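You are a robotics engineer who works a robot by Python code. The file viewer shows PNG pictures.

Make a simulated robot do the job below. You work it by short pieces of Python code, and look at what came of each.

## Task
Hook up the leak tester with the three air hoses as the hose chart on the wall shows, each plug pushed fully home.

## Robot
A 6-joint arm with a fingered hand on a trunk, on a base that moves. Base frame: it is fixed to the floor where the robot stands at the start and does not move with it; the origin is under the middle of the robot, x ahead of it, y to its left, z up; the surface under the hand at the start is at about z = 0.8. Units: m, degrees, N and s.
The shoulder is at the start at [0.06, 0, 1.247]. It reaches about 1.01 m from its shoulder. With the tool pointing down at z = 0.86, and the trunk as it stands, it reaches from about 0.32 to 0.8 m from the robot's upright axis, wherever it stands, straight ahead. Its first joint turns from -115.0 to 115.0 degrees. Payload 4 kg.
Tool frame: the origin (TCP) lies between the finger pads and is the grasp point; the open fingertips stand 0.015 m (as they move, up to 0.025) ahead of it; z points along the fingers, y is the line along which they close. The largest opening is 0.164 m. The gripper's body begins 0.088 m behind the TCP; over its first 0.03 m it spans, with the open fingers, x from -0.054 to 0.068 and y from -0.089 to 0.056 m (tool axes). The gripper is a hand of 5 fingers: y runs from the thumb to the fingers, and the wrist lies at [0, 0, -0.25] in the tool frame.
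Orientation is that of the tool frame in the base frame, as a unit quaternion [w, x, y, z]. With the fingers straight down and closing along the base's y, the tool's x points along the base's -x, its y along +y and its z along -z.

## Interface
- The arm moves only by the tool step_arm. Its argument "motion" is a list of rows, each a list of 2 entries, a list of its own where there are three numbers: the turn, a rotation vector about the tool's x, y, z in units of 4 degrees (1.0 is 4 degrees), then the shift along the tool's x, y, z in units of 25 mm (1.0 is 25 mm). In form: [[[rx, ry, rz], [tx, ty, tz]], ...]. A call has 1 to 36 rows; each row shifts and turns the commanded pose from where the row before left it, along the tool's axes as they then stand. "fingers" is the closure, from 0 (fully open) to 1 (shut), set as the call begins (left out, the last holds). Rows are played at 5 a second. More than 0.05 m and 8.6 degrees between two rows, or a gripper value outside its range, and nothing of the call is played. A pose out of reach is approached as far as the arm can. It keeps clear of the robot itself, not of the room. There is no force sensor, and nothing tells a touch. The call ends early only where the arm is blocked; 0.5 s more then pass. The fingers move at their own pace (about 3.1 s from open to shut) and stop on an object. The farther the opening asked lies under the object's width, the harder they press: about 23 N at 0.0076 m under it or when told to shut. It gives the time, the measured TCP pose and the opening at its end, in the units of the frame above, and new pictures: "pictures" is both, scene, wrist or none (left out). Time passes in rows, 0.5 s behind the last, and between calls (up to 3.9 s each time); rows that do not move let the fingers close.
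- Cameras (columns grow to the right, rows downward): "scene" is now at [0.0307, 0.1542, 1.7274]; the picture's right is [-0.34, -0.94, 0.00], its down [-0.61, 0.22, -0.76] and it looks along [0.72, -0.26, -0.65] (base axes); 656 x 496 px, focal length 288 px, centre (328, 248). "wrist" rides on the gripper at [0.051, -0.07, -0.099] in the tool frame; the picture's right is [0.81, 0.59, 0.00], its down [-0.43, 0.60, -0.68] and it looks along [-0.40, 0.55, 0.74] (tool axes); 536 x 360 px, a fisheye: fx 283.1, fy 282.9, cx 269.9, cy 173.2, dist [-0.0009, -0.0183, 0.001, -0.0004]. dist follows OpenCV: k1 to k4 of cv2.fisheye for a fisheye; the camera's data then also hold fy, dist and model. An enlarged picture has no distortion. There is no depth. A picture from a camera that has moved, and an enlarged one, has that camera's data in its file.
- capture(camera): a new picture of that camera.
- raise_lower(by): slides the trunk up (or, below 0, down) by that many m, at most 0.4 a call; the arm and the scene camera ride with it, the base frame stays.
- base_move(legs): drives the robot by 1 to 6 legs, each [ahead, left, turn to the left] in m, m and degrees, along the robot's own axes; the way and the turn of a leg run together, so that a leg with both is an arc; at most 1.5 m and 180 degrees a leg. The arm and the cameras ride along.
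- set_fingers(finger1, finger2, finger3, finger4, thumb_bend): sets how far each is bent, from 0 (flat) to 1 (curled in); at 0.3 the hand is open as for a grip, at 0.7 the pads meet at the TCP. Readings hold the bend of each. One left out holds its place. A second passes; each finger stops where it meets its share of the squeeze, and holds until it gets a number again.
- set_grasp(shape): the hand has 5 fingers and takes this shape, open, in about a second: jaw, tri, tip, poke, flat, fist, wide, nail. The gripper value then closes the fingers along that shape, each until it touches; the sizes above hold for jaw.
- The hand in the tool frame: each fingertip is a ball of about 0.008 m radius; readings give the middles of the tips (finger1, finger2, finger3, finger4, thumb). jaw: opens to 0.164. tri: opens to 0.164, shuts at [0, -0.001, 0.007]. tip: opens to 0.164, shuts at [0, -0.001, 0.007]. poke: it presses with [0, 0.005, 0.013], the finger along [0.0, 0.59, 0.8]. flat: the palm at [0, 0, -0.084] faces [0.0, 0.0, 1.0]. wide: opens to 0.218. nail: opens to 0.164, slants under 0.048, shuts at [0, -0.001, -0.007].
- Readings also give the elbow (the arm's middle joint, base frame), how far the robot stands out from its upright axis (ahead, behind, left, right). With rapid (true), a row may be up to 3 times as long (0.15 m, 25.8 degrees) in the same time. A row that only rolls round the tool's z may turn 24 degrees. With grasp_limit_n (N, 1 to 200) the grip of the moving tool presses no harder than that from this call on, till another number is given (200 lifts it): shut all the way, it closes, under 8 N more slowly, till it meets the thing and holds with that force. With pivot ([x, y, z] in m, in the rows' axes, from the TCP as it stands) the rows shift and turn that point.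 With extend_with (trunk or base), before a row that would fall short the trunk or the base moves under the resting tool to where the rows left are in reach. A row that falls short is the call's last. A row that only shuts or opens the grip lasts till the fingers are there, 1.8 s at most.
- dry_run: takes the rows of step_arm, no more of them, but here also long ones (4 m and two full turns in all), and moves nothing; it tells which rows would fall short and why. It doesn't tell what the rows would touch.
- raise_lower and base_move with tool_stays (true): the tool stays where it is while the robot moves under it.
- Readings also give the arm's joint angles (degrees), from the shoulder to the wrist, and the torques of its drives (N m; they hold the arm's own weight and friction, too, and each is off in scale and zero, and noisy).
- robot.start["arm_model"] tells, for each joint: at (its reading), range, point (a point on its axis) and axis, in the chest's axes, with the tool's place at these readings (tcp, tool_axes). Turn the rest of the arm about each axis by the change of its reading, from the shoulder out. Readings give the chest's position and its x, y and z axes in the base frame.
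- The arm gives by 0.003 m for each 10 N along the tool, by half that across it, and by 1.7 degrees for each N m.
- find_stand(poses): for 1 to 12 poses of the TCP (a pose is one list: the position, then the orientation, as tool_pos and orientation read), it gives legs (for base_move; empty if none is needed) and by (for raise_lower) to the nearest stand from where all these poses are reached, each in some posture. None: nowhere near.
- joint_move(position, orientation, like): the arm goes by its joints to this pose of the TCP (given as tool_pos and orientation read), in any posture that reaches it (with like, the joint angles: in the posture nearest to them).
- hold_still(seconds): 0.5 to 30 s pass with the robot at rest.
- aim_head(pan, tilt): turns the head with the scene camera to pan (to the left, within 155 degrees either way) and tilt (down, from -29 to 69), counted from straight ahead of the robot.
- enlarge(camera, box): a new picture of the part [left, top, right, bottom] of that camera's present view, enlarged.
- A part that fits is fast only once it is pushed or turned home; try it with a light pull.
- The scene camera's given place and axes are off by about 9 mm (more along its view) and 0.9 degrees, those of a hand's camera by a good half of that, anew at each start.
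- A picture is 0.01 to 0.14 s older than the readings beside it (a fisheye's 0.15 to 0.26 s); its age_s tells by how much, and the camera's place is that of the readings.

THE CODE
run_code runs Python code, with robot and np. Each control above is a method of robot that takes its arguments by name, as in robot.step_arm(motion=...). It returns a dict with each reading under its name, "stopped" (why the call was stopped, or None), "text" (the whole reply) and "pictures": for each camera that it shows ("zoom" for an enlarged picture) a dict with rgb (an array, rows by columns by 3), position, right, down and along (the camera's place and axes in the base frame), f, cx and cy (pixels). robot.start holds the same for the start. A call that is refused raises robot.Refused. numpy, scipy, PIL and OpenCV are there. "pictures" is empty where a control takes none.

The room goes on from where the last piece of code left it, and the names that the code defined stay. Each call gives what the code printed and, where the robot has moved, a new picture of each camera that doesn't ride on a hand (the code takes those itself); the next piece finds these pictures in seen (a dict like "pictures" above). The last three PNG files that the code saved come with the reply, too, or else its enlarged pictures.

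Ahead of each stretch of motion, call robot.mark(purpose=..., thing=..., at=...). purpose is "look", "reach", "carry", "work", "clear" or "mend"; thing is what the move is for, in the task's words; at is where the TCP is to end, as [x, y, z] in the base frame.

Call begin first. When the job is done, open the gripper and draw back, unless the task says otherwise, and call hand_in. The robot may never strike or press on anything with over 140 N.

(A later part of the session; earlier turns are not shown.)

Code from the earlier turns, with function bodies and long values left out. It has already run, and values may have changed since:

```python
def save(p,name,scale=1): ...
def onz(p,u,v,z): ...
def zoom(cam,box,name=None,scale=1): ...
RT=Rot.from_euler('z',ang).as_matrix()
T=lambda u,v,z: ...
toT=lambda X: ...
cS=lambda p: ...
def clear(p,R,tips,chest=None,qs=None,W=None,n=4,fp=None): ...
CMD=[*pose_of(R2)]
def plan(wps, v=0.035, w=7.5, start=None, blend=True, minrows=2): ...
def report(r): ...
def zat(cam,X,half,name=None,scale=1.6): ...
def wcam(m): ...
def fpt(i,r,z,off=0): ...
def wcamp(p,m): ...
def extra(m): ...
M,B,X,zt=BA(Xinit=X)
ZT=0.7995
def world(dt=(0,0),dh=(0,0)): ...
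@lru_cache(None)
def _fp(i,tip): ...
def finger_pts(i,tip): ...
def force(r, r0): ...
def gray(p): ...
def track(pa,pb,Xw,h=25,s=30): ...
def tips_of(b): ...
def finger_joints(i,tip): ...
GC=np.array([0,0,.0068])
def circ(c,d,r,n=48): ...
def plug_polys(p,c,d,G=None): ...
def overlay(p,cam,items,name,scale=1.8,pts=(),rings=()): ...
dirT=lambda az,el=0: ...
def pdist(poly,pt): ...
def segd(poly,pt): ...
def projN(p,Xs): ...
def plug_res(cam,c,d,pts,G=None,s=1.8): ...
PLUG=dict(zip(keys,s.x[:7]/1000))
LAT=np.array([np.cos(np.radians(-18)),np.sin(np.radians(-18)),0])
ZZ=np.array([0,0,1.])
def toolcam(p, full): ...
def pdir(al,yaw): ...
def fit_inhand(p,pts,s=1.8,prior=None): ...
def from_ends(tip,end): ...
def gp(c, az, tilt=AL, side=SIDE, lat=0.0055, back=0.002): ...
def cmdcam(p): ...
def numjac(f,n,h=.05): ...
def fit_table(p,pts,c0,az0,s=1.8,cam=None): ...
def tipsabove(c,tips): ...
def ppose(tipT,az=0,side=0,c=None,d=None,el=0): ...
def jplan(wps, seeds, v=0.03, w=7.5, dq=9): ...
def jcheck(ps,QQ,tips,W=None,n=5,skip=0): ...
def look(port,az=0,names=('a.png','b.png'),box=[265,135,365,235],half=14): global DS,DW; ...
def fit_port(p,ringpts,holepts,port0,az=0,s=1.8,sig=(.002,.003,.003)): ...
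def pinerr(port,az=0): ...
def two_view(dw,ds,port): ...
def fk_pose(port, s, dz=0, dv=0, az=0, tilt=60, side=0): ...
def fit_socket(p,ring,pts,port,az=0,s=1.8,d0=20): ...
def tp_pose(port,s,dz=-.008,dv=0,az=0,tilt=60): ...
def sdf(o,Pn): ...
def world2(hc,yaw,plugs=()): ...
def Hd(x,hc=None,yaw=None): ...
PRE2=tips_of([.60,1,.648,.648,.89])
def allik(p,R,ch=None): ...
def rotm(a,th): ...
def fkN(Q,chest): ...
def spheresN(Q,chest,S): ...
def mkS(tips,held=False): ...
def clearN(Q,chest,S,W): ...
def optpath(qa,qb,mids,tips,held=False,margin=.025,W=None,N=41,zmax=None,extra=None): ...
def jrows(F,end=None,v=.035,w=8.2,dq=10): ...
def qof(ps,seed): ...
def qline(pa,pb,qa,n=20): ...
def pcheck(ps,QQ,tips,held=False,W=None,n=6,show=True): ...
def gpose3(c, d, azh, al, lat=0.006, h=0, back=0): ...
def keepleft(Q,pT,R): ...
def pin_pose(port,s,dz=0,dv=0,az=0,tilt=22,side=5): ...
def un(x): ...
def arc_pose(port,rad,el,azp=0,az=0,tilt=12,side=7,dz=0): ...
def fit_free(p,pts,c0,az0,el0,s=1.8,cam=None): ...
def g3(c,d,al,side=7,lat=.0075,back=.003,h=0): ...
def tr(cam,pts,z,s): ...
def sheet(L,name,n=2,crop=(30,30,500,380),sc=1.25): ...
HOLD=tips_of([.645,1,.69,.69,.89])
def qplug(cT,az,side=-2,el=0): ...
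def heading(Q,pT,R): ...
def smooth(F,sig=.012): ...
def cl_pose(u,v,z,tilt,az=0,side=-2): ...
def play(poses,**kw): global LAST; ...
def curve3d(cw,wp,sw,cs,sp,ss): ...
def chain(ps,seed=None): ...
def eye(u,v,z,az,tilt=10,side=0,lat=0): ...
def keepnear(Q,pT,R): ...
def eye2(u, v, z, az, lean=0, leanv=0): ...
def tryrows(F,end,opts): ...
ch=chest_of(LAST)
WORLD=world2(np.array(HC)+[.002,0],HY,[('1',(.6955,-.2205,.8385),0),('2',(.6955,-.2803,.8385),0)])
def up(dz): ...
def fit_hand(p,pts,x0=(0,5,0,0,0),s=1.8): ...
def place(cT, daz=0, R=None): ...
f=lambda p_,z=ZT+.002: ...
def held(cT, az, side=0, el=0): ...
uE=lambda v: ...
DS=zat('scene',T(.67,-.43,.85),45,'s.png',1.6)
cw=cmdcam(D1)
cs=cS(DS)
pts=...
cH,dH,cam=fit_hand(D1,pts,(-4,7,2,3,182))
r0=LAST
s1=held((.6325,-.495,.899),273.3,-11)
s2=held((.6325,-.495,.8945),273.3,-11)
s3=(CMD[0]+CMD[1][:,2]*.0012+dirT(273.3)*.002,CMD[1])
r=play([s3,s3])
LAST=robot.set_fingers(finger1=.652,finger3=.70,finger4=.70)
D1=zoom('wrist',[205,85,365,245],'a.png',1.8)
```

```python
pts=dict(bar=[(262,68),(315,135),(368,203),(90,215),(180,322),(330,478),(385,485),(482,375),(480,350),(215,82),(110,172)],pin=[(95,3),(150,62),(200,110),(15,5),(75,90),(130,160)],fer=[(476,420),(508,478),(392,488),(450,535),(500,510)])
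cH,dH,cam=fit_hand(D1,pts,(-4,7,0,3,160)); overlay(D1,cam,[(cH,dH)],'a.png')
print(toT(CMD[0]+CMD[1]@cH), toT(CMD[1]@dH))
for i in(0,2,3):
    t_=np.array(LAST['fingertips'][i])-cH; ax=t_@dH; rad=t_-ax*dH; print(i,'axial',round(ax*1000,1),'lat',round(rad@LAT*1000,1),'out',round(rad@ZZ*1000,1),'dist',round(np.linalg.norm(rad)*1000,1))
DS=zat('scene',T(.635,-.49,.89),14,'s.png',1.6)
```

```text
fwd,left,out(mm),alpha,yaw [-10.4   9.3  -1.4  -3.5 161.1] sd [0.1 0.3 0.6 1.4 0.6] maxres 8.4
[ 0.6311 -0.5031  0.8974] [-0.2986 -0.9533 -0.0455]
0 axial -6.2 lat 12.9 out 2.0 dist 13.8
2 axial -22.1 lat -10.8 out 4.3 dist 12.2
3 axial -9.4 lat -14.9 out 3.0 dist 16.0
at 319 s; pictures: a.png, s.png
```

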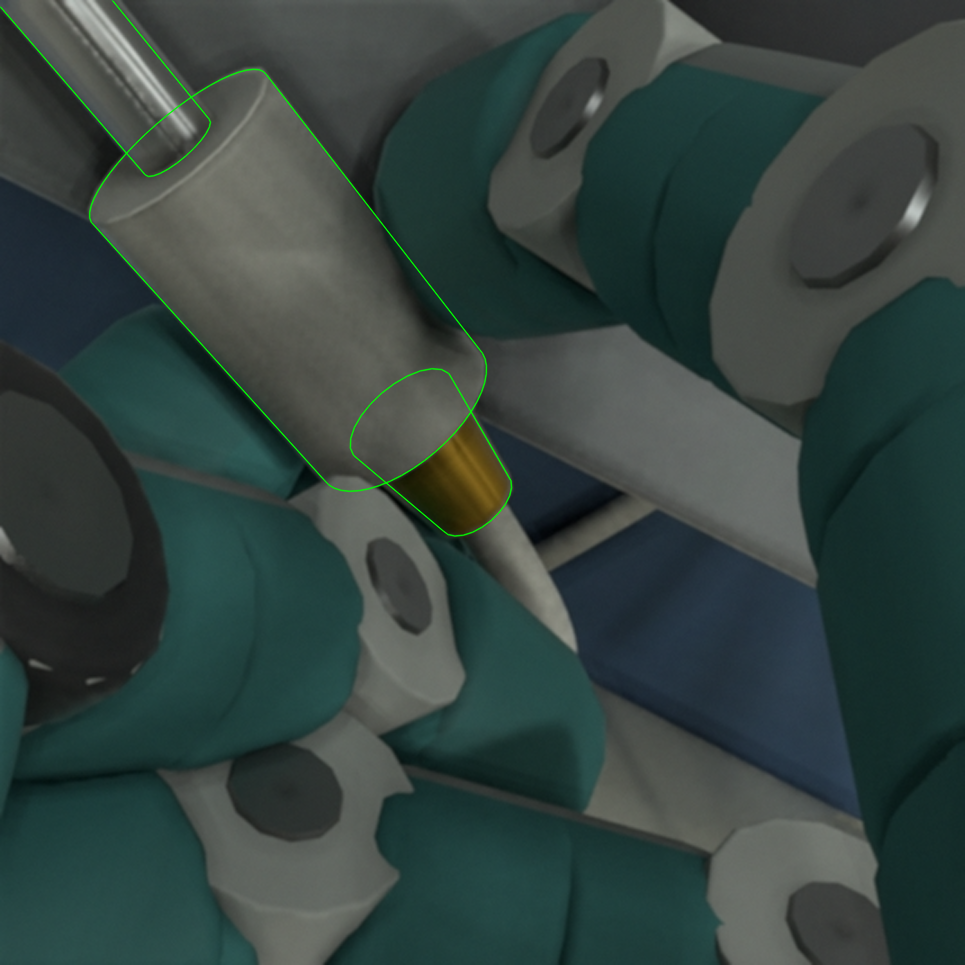

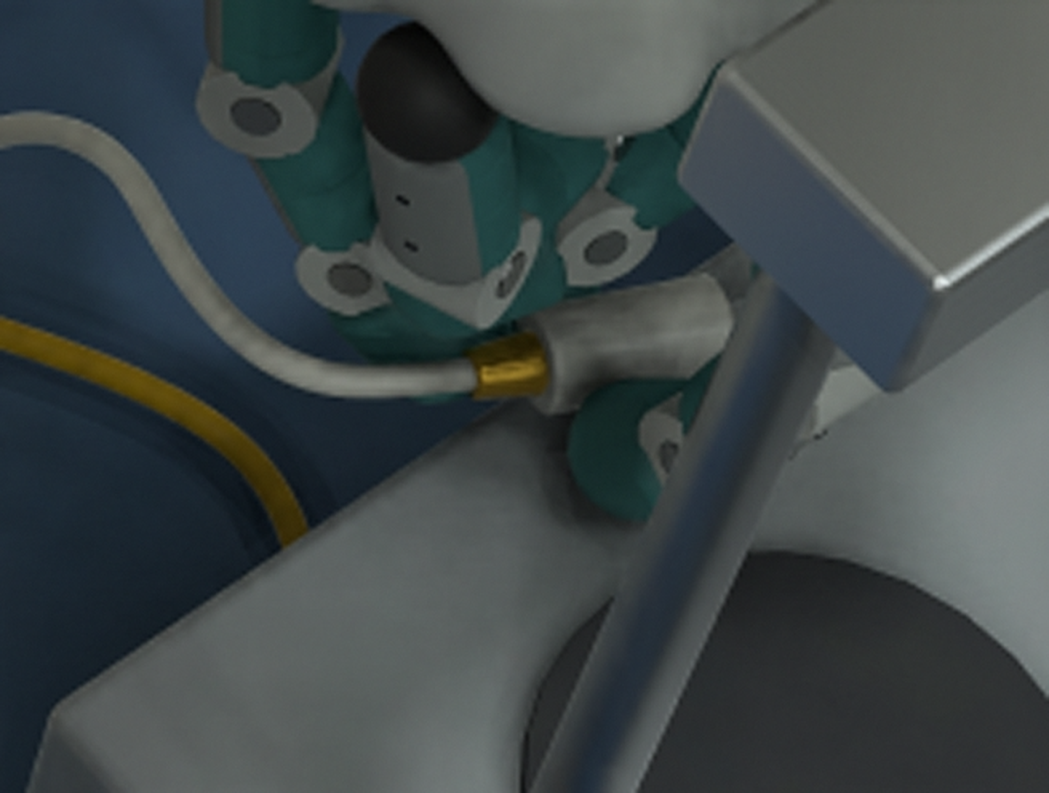

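```python
robot.mark(purpose='carry',thing='white hose, free plug: out to the front of the table',at=T(.555,-.2,.82).tolist())
r=play([up(d_) for d_ in (.002,.004,.007,.012,.018,.022)]); print(r['bend'],r['fingertips'])
D1=zoom('wrist',[205,85,365,245],'a.png',1.8); overlay(D1,wcamp(D1,M['wrist']),[(cH,dH)],'a.png')
```

```text
t 321.0 stop None T [ 0.6418 -0.4935  0.9236] err(mm,T) [ 0.9 -1.   0.1] rot [-0.2  0.2 -0.3] w 0.0256 q [-2.0, 60.4, 0.0, 91.6, -7.0, 38.8, -103.6] tau [1.01, -24.89, 1.95, -6.73, 0.03, 0.52, -0.2]
[0.63, 1.0, 0.69, 0.71, 0.88] [[0.0206, -0.0054, 0.0093], [-0.0149, -0.0165, -0.0515], [-0.0043, 0.0092, 0.0067], [-0.0055, -0.004, 0.0052], [-0.0003, 0.0182, -0.0184]]
at 321 s; pictures: scene, a.png
```

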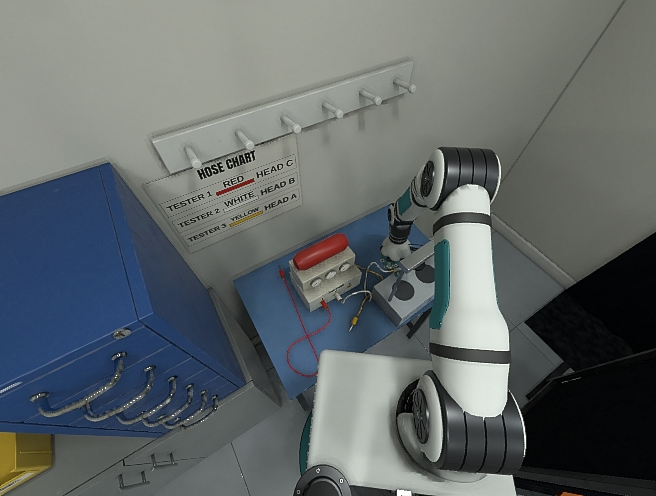

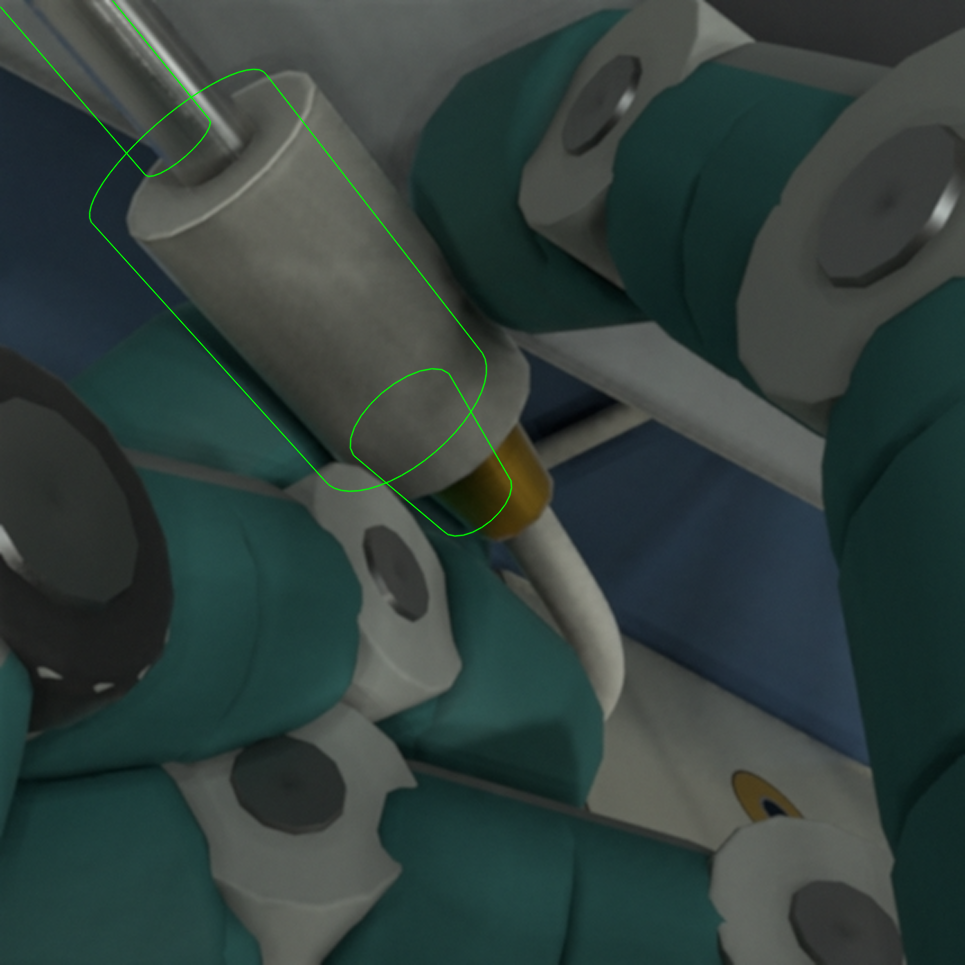

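```python
pts=dict(bar=[(305,73),(355,135),(410,202),(127,222),(215,330),(325,455),(420,492),(528,395),(520,345),(250,82),(145,178)],pin=[(135,3),(185,58),(228,105),(40,5),(100,92),(160,165)],fer=[(523,430),(550,485),(445,500),(490,536),(540,515)])
cH,dH,cam=fit_hand(D1,pts,(-9,10,-2,0,160)); overlay(D1,cam,[(cH,dH)],'a.png')
def rel():
    for i in(0,2,3,4):
        t_=np.array(LAST['fingertips'][i])-cH; ax=t_@dH; rad=t_-ax*dH; print(i,'axial',round(ax*1000,1),'lat',round(rad@LAT*1000,1),'out',round(rad@ZZ*1000,1),'dist',round(np.linalg.norm(rad)*1000,1))
rel()
DS=zat('scene',T(.67,-.43,.85),40,'s.png',1.6); DS2=zat('scene',T(.635,-.49,.915),12,'c.png',1.6)
```

```text
fwd,left,out(mm),alpha,yaw [ -8.9  12.4  -4.6   0.5 161. ] sd [0.2 0.3 0.6 1.2 0.6] maxres 7.8
0 axial -6.7 lat 11.1 out 7.0 dist 13.6
2 axial -21.7 lat -12.2 out 4.3 dist 13.6
3 axial -8.6 lat -13.6 out 2.9 dist 14.7
4 axial -30.5 lat -8.4 out -20.9 dist 22.7
at 321 s; pictures: a.png, s.png, c.png
```

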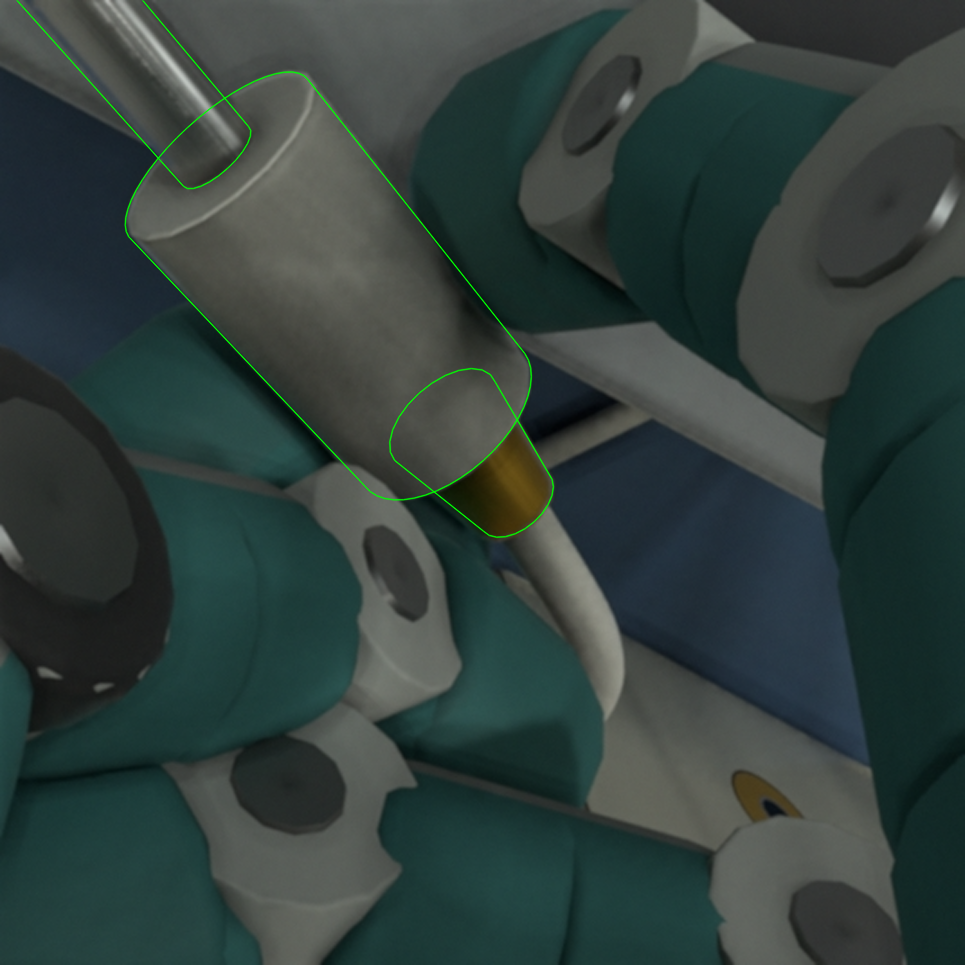

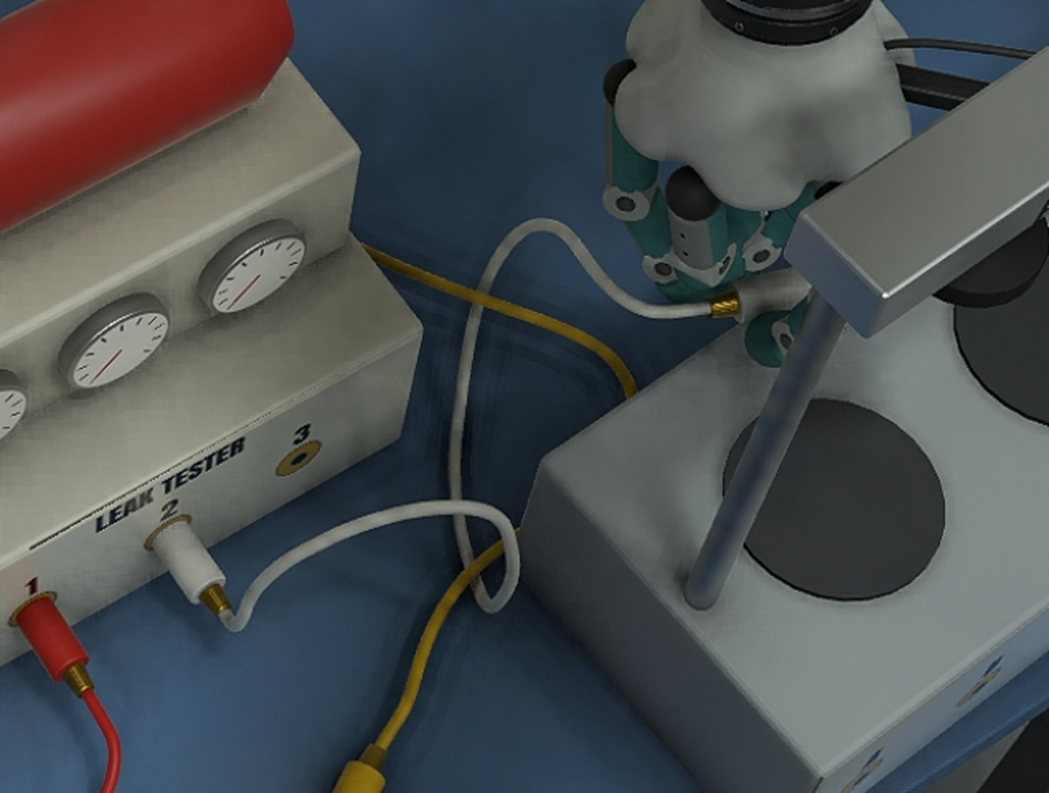

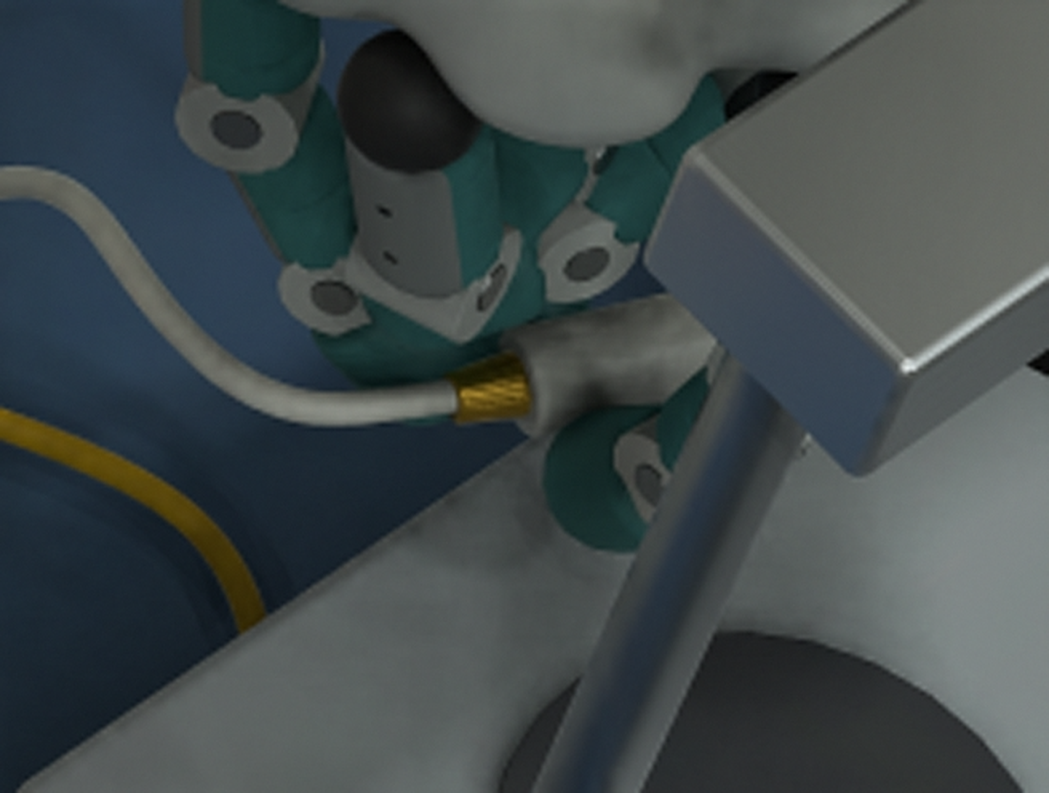

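```python
def hp(cT,az,lean=0,leanv=0):
    R=eye2(0,0,0,az,lean,leanv)[1]; return (T(*cT)-R@cH,R)
Wp=[hp((.675,-.505,.95),92,10),hp((.70,-.50,1.06),94,6),hp((.69,-.44,1.14),96,3),hp((.65,-.35,1.17),98,0)]
ps=plan(Wp,v=.022,w=6); QQ=chain(ps); ok=pcheck(ps,QQ,HOLD,held=True,n=6); print(QQ[::3].round(0))
if ok and clearN(QQ,ch,mkS(HOLD,True),WORLD)[0].min()>.012:
    r=play(ps,pictures='wrist'); save(r['pictures']['wrist'],'w.png',2); print(r['bend'])
    DS=zat('scene',T(.66,-.38,.95),75,'s.png',1.6)
```

```text
19 rows [('cam/padB', (4, 0)), ('palm/padA', (22, 0)), ('f4/head', (25, 0)), ('cam/bar', (29, 4)), ('f1/discA', (30, 0)), ('plug/discB', (48, 0))]
qmin [ -17.   17.    0.   88.   -8.   39. -105.] qmax [  -2.   60.    0.  120.   -0.   48. -100.]
[[0.647, -0.493, 0.927], [0.69, -0.495, 0.962], [0.704, -0.492, 1.026], [0.709, -0.472, 1.085], [0.702, -0.433, 1.136], [0.678, -0.378, 1.159], [0.661, -0.339, 1.172]]
every row is in reach
[[  -2.   60.    0.   91.   -7.   39. -104.]
 [  -5.   58.    0.   88.   -8.   42. -101.]
 [  -6.   50.    0.   91.   -5.   45. -103.]
 [  -7.   42.    0.   96.   -4.   47. -105.]
 [ -10.   32.    0.  103.   -2.   48. -104.]
 [ -14.   23.    0.  113.   -1.   45. -102.]
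 [ -17.   17.    0.  120.   -0.   43. -100.]]
at 321 s; pictures: scene
```

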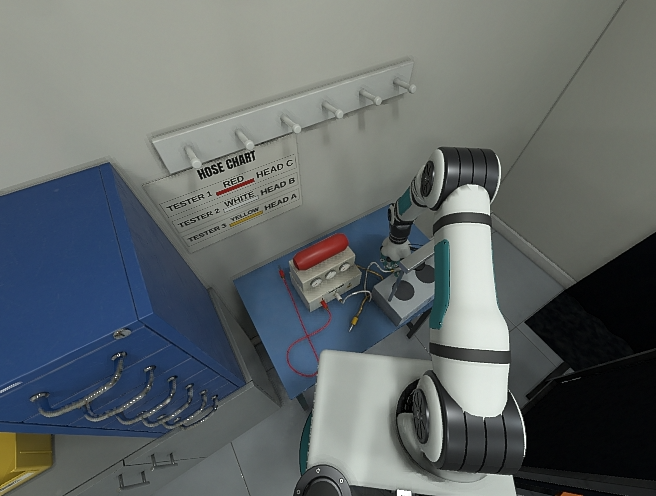

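```python
Wp=[hp((.685,-.50,.915),92,10),hp((.705,-.50,1.0),93,7),hp((.70,-.49,1.08),94,5),hp((.69,-.44,1.14),96,3),hp((.65,-.35,1.17),98,0)]
ps=plan(Wp,v=.022,w=6); QQ=chain(ps); ok=pcheck(ps,QQ,HOLD,held=True,n=6)
D=clearN(QQ,ch,mkS(HOLD,True),WORLD)[0].min((1,2)); print((D*1000).round(0))
if ok and D[0]>.005 and D[2:].min()>.015:
    r=play(ps,pictures='wrist'); save(r['pictures']['wrist'],'w.png',2); print(r['bend'])
    DS=zat('scene',T(.66,-.38,.95),75,'s.png',1.6)
```

```text
21 rows [('cam/padB', (8, 0)), ('f1/head', (21, 1)), ('palm/padA', (24, 0)), ('f1/discA', (27, 0)), ('cam/bar', (45, 6)), ('plug/discB', (46, 0))]
qmin [ -17.   17.    0.   84.   -8.   39. -105.] qmax [  -2.   64.    0.  120.   -0.   48. -100.]
[[0.647, -0.492, 0.923], [0.698, -0.491, 0.924], [0.714, -0.491, 0.985], [0.714, -0.484, 1.049], [0.708, -0.46, 1.106], [0.695, -0.415, 1.147], [0.67, -0.359, 1.166]]
every row is in reach
[ 9. 17. 27. 40. 40. 43. 45. 46. 46. 50. 60. 62. 66. 71. 74. 73. 69. 69.
 74. 73. 73.]
t 325.7 stop None T [ 0.6623 -0.3407  1.1715] err(mm,T) [ 1.3 -1.2 -0.7] rot [ 0.2  0.1 -0.3] w 0.0241 q [-16.8, 17.5, 0.0, 119.5, 0.4, 43.0, -101.0] tau [1.6, -15.93, 1.94, -8.85, 0.21, 0.25, -0.29]
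[0.65, 1.0, 0.68, 0.7, 0.87]
at 326 s; pictures: scene, w.png, s.png
```

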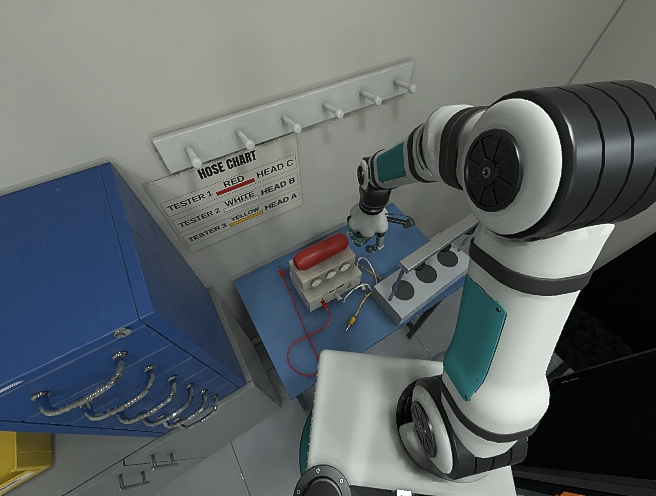

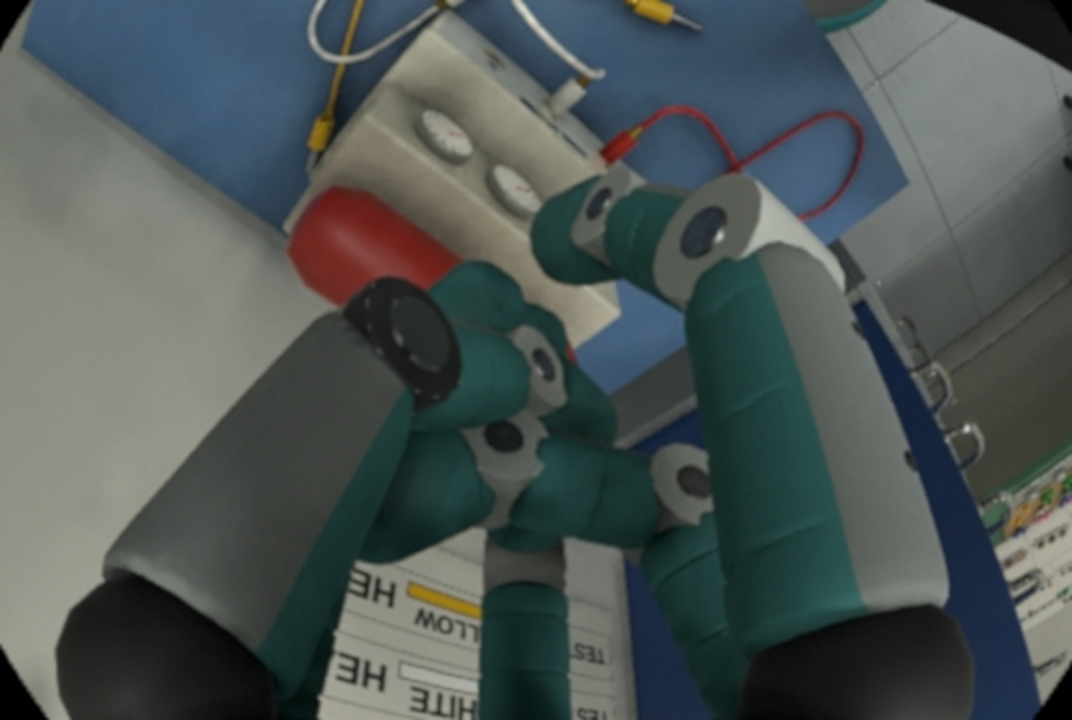

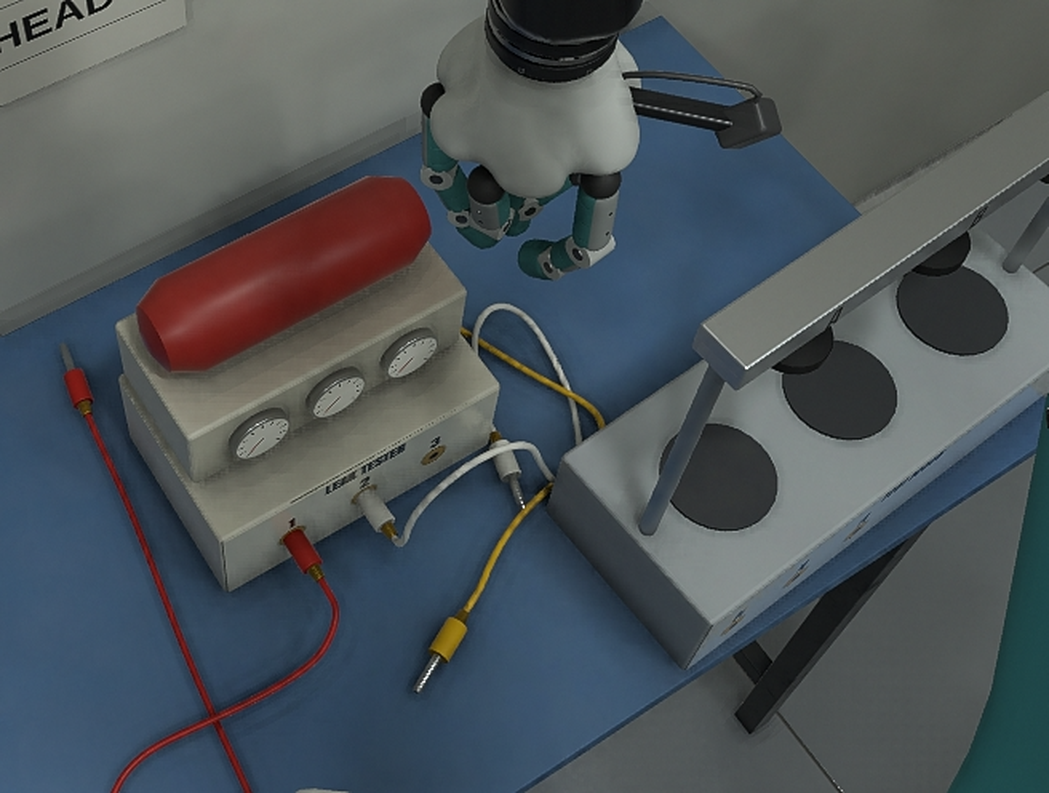

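```python
DS=zat('scene',T(.68,-.41,.81),28,'s.png',1.6)
D1=zoom('wrist',[120,0,280,110],'a.png',1.8)
D2=zoom('wrist',[190,0,300,40],'b.png',1.8)
```

```text
at 326 s; pictures: s.png, a.png, b.png
```

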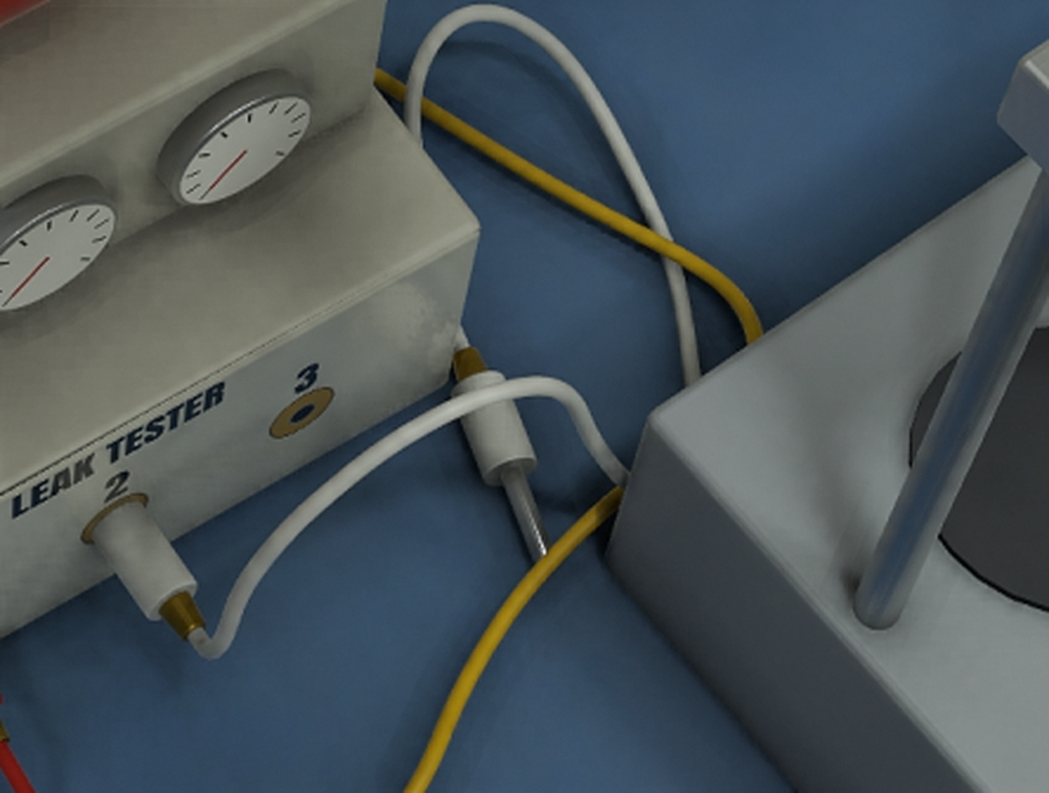

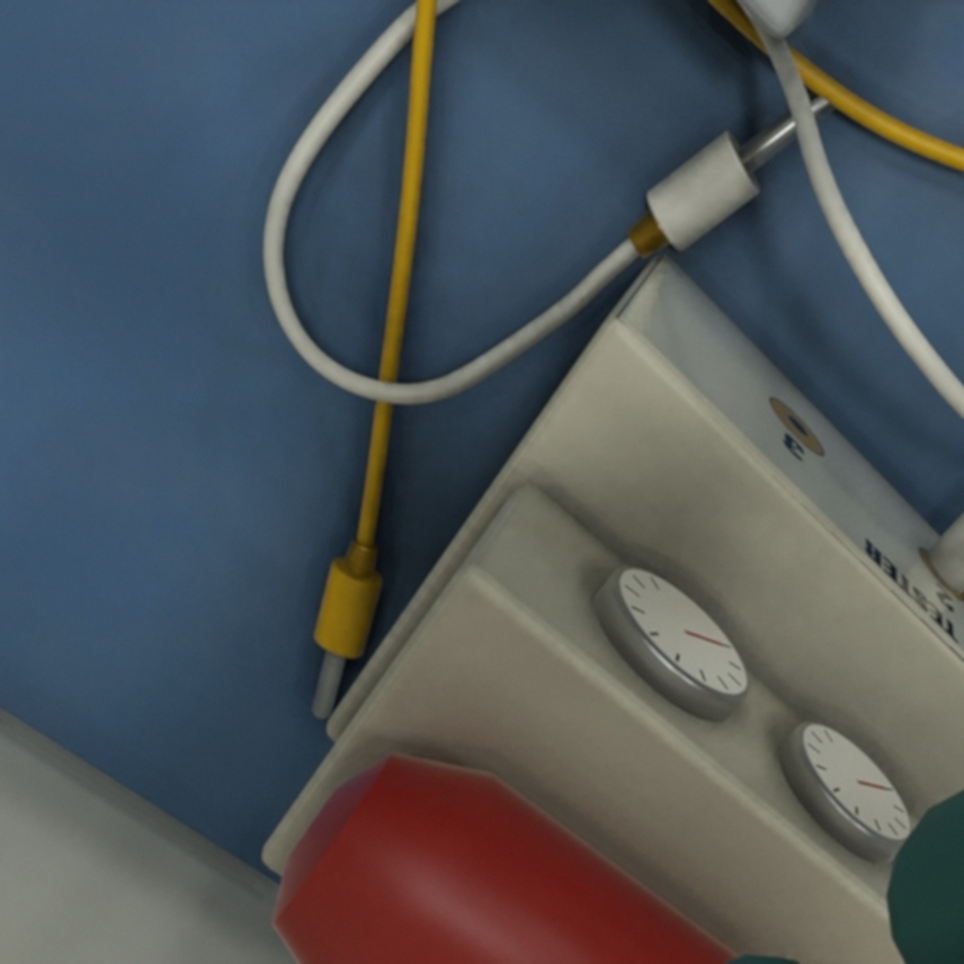

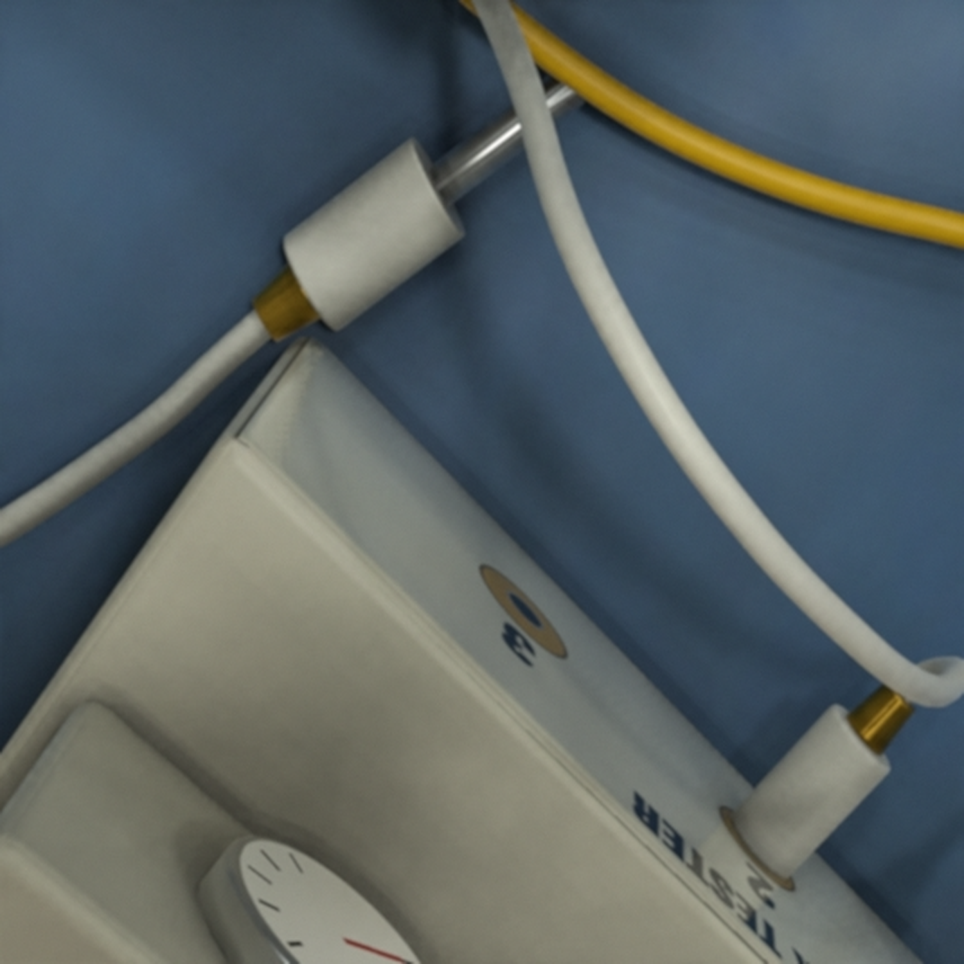

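```python
pts=dict(bar=[(413,139),(350,188),(284,243),(335,331),(400,283),(463,233),(440,185)],pin=[(440,163),(490,130),(560,90),(455,200),(510,160),(575,108)],fer=[(252,303),(275,341),(285,270),(318,320)])
cWb,aWb=fit_table(D2,pts,(.678,-.398),170)
cw=cmdcam(D2); f=lambda p_,z: toT(onz(cw,*((np.array(p_)+.5)/1.8-.5),z))[:2].round(4).tolist()
print('tester corner',f((305,340),ZT),f((232,440),.888))
overlay(D2,cw,[(T(*cWb,ZT+PLUG['br']),dirT(aWb))],'b.png')
cs=cS(DS); overlay(DS,cs,[(T(*cWb,ZT+PLUG['br']),dirT(aWb))],'s.png',scale=1.6,pts=[T(.699,-.396,ZT),T(.699,-.396,.888),T(.632,-.402,.889),T(.632,-.402,ZT)])
def handclear(p,R,tips,W=None,skip=('table',)):
    S=mkS(tips,False); C=(p+S[0]@R.T)@RT; best=(9,'')
    for k,o in (W or WORLD).items():
        if k in skip: continue
        d=sdf(o,C)-S[1]; i=d.argmin()
        if d[i]<best[0]: best=(d[i],S[2][i]+'/'+k)
    return best
res=[]
for base in (aWb,aWb-180):
  for da in(-20,-10,0,10,20):
    for tl in(-15,-10,-5,0,5,10,15):
      for sd in(-10,-5,0,5,10):
        g=gp((*(cWb+toT(dirT(aWb))[:2]*.003),ZT+.0085+.0155*abs(np.sin(np.radians(sd)))+.007*abs(np.sin(np.radians(tl)))),base+da,tilt=tl,side=sd,lat=.007,back=0)
        d,nm=handclear(*g,PRE2); res.append((round(d*1000),round(base+da),tl,sd,nm))
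print(sorted(res,reverse=True)[:15])
```

```text
table fit [ 678.4 -395.7  164.2] maxres 8.4
tester corner [0.7004, -0.3954] [0.6997, -0.3951]
[(-1, -6, -5, 10, 'f2/tlow'), (-1, -6, -10, 10, 'f1/tlow'), (-4, -6, 0, 10, 'f5/head'), (-4, -16, -5, 0, 'f4/head'), (-5, -6, 0, 5, 'f2/tlow'), (-5, -6, -5, 5, 'f2/tlow'), (-5, -6, -10, 5, 'f2/tlow'), (-6, 184, -15, 10, 'f5/tlow'), (-6, 184, -15, 5, 'f5/tlow'), (-6, 4, 0, 10, 'f2/tlow'), (-6, -16, -5, 5, 'f4/head'), (-6, -16, -10, 10, 'f1/tlow'), (-7, 4, -5, 10, 'f2/tlow'), (-7, -6, -15, 10, 'f1/tlow'), (-7, -16, -5, 10, 'f4/head')]
at 326 s; pictures: b.png, s.png
```

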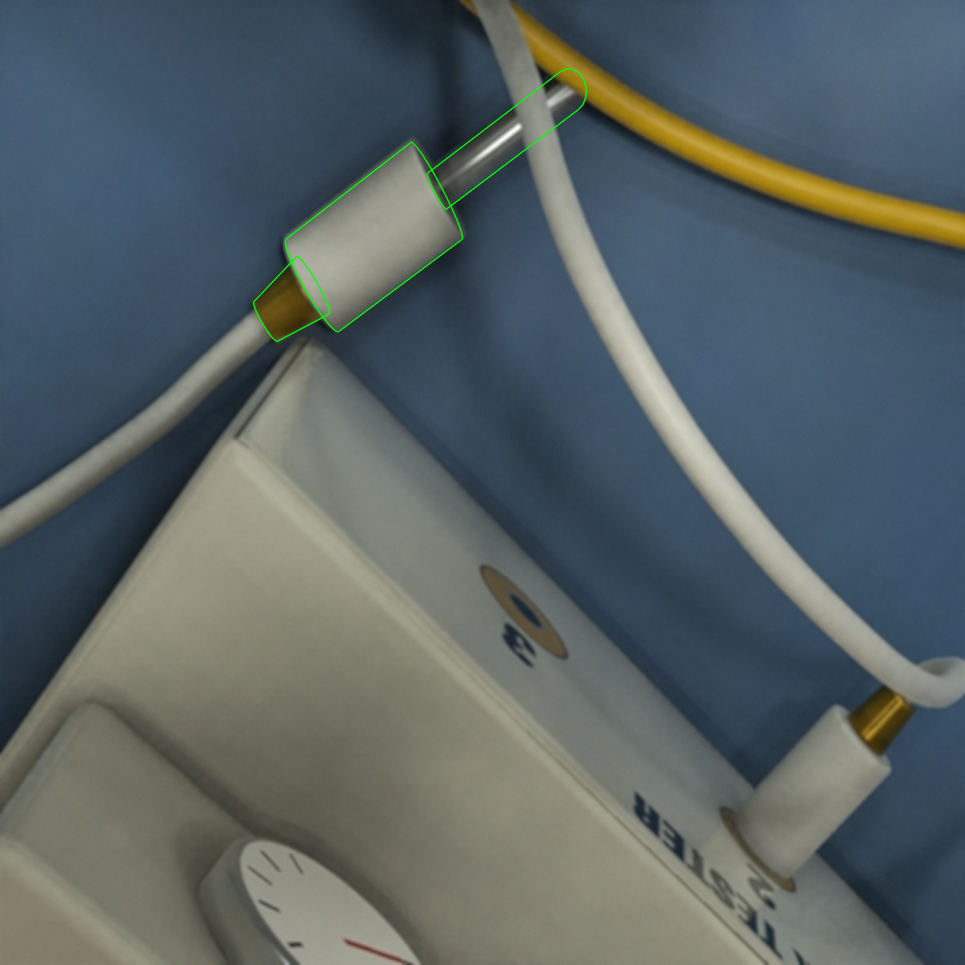

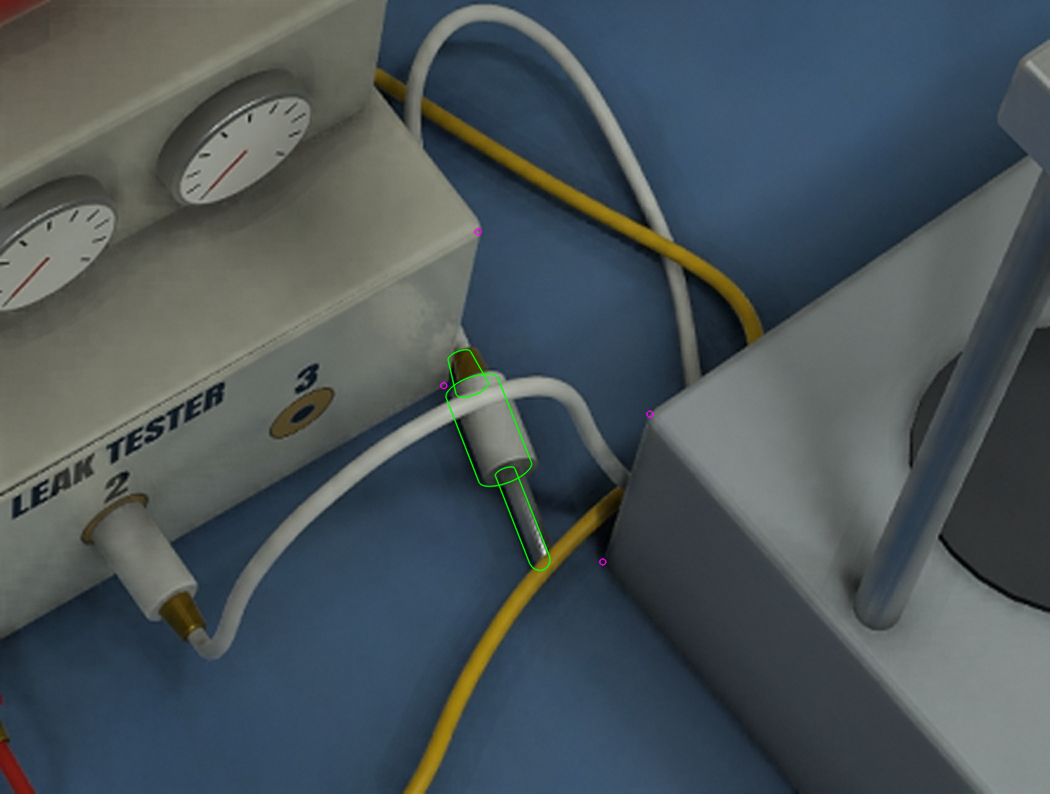

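```python
cw=cmdcam(D1); cs=cS(DS)
wp_=np.array([(575,300),(520,342),(460,380),(405,393),(350,382),(305,345),(278,290),(273,235),(290,175),(330,115),(380,58),(410,25)],float)
sp_=np.array([(413,140),(414,95),(428,50),(452,20),(485,12),(525,25),(565,62),(600,112),(632,175),(660,235),(682,305),(692,380)],float)
C=curve3d(cw,wp_,1.8,cs,sp_,1.6); print(C.round(4))
print('yellow',[toT(onz(cw,*((np.array(p_)+.5)/1.8-.5),ZT+.002))[:2].round(4).tolist() for p_ in [(366,535),(386,400),(402,280),(415,150),(426,10)]])
print('Y1',from_ends(toT(onz(cw,*((np.array((320,716))+.5)/1.8-.5),ZT+.007)),toT(onz(cw,*((np.array((366,545))+.5)/1.8-.5),ZT+.007))))
print(toT(cw['position']),toT(cs['position']))
```

```text
[[ 0.711  -0.4054  0.8592 68.4819]
 [ 0.7291 -0.4105  0.8592 30.4478]
 [ 0.7528 -0.418   0.846   0.0616]
 [ 0.7621 -0.4265  0.8568  0.0144]
 [ 0.7692 -0.4383  0.8592  1.7739]
 [ 0.7902 -0.4584  0.8091  0.0199]
 [ 0.7719 -0.4659  0.8364  0.0683]
 [ 0.7643 -0.4743  0.8277  0.0543]
 [ 0.751  -0.4785  0.8205  0.0181]
 [ 0.7328 -0.4776  0.8166  0.0477]
 [ 0.7137 -0.4745  0.8133  0.0112]
 [ 0.7029 -0.4726  0.8109  0.0343]]
yellow [[0.8305, -0.4192], [0.7897, -0.4344], [0.7579, -0.4468], [0.7278, -0.4598], [0.6993, -0.4728]]
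Y1 (array([ 0.854 , -0.4113]), np.float64(14.731557352080477))
[ 0.6024 -0.3923  1.2631] [0.3233 0.0006 1.8286]
at 326 s; pictures: none, as the robot has not moved
```

```python
def eyeL(u,v,z,az,lean=0,leanv=0,lat=.006):
    R=eye2(0,0,0,az,lean,leanv)[1]; return (T(u,v,z)-R@(GC+LAT*lat),R)
k0=eyeL(.72,-.45,1.07,75,0,-2); k1=eyeL(.762,-.478,.94,45,0,-5); k2=eyeL(.764,-.474,.875,38,0,-5); k3=eyeL(.764,-.474,.815,38,0,-5)
ps=plan([k0,k1,k2],v=.03,w=7); QQ=chain(ps); ok=pcheck(ps,QQ,PRE2); print(clear(*k3,PRE2,ch,QQ[-1],n=5)[2])
if ok and clearN(QQ,ch,mkS(PRE2),WORLD)[0].min()>.012:
    robot.mark(purpose='mend',thing='white hose: take it near its fallen plug',at=k3[0].tolist())
    LAST=robot.set_fingers(finger1=.60,finger3=.648,finger4=.648)
    r=play(ps,pictures='wrist'); save(r['pictures']['wrist'],'w.png',2)
    DS=zat('scene',T(.75,-.46,.83),20,'s.png',1.6)
    D1=zoom('wrist',[190,0,400,190],'a.png',1.8)
```

```text
15 rows [('cam/padA', (36, 8)), ('f1/tlow', (39, 14)), ('f1/tup', (39, 14)), ('cam/bar', (41, 7)), ('palm/tank', (41, 14)), ('f1/gauges', (64, 14))]
qmin [ -17.   19.    0.   72.    0.   38. -100.] qmax [ -6.  72.   0. 119.   7.  43. -57.]
[[0.664, -0.345, 1.167], [0.695, -0.398, 1.122], [0.728, -0.453, 1.069], [0.753, -0.472, 0.991], [0.767, -0.481, 0.91]]
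every row is in reach
[('f4/table', 5), ('f3/table', 7), ('f1/table', 9), ('f1/tlow', 32), ('cam/head', 37)]
t 330.5 stop None T [ 0.7701 -0.4796  0.8824] err(mm,T) [ 2.4 -0.3  1. ] rot [0.2 0.1 0.1] w 0.03 q [-6.3, 72.0, 0.0, 72.5, 7.3, 38.3, -57.2] tau [1.27, -27.79, 1.92, -7.27, 0.29, 0.23, -0.29]
at 330 s; pictures: scene, w.png, s.png, a.png
```

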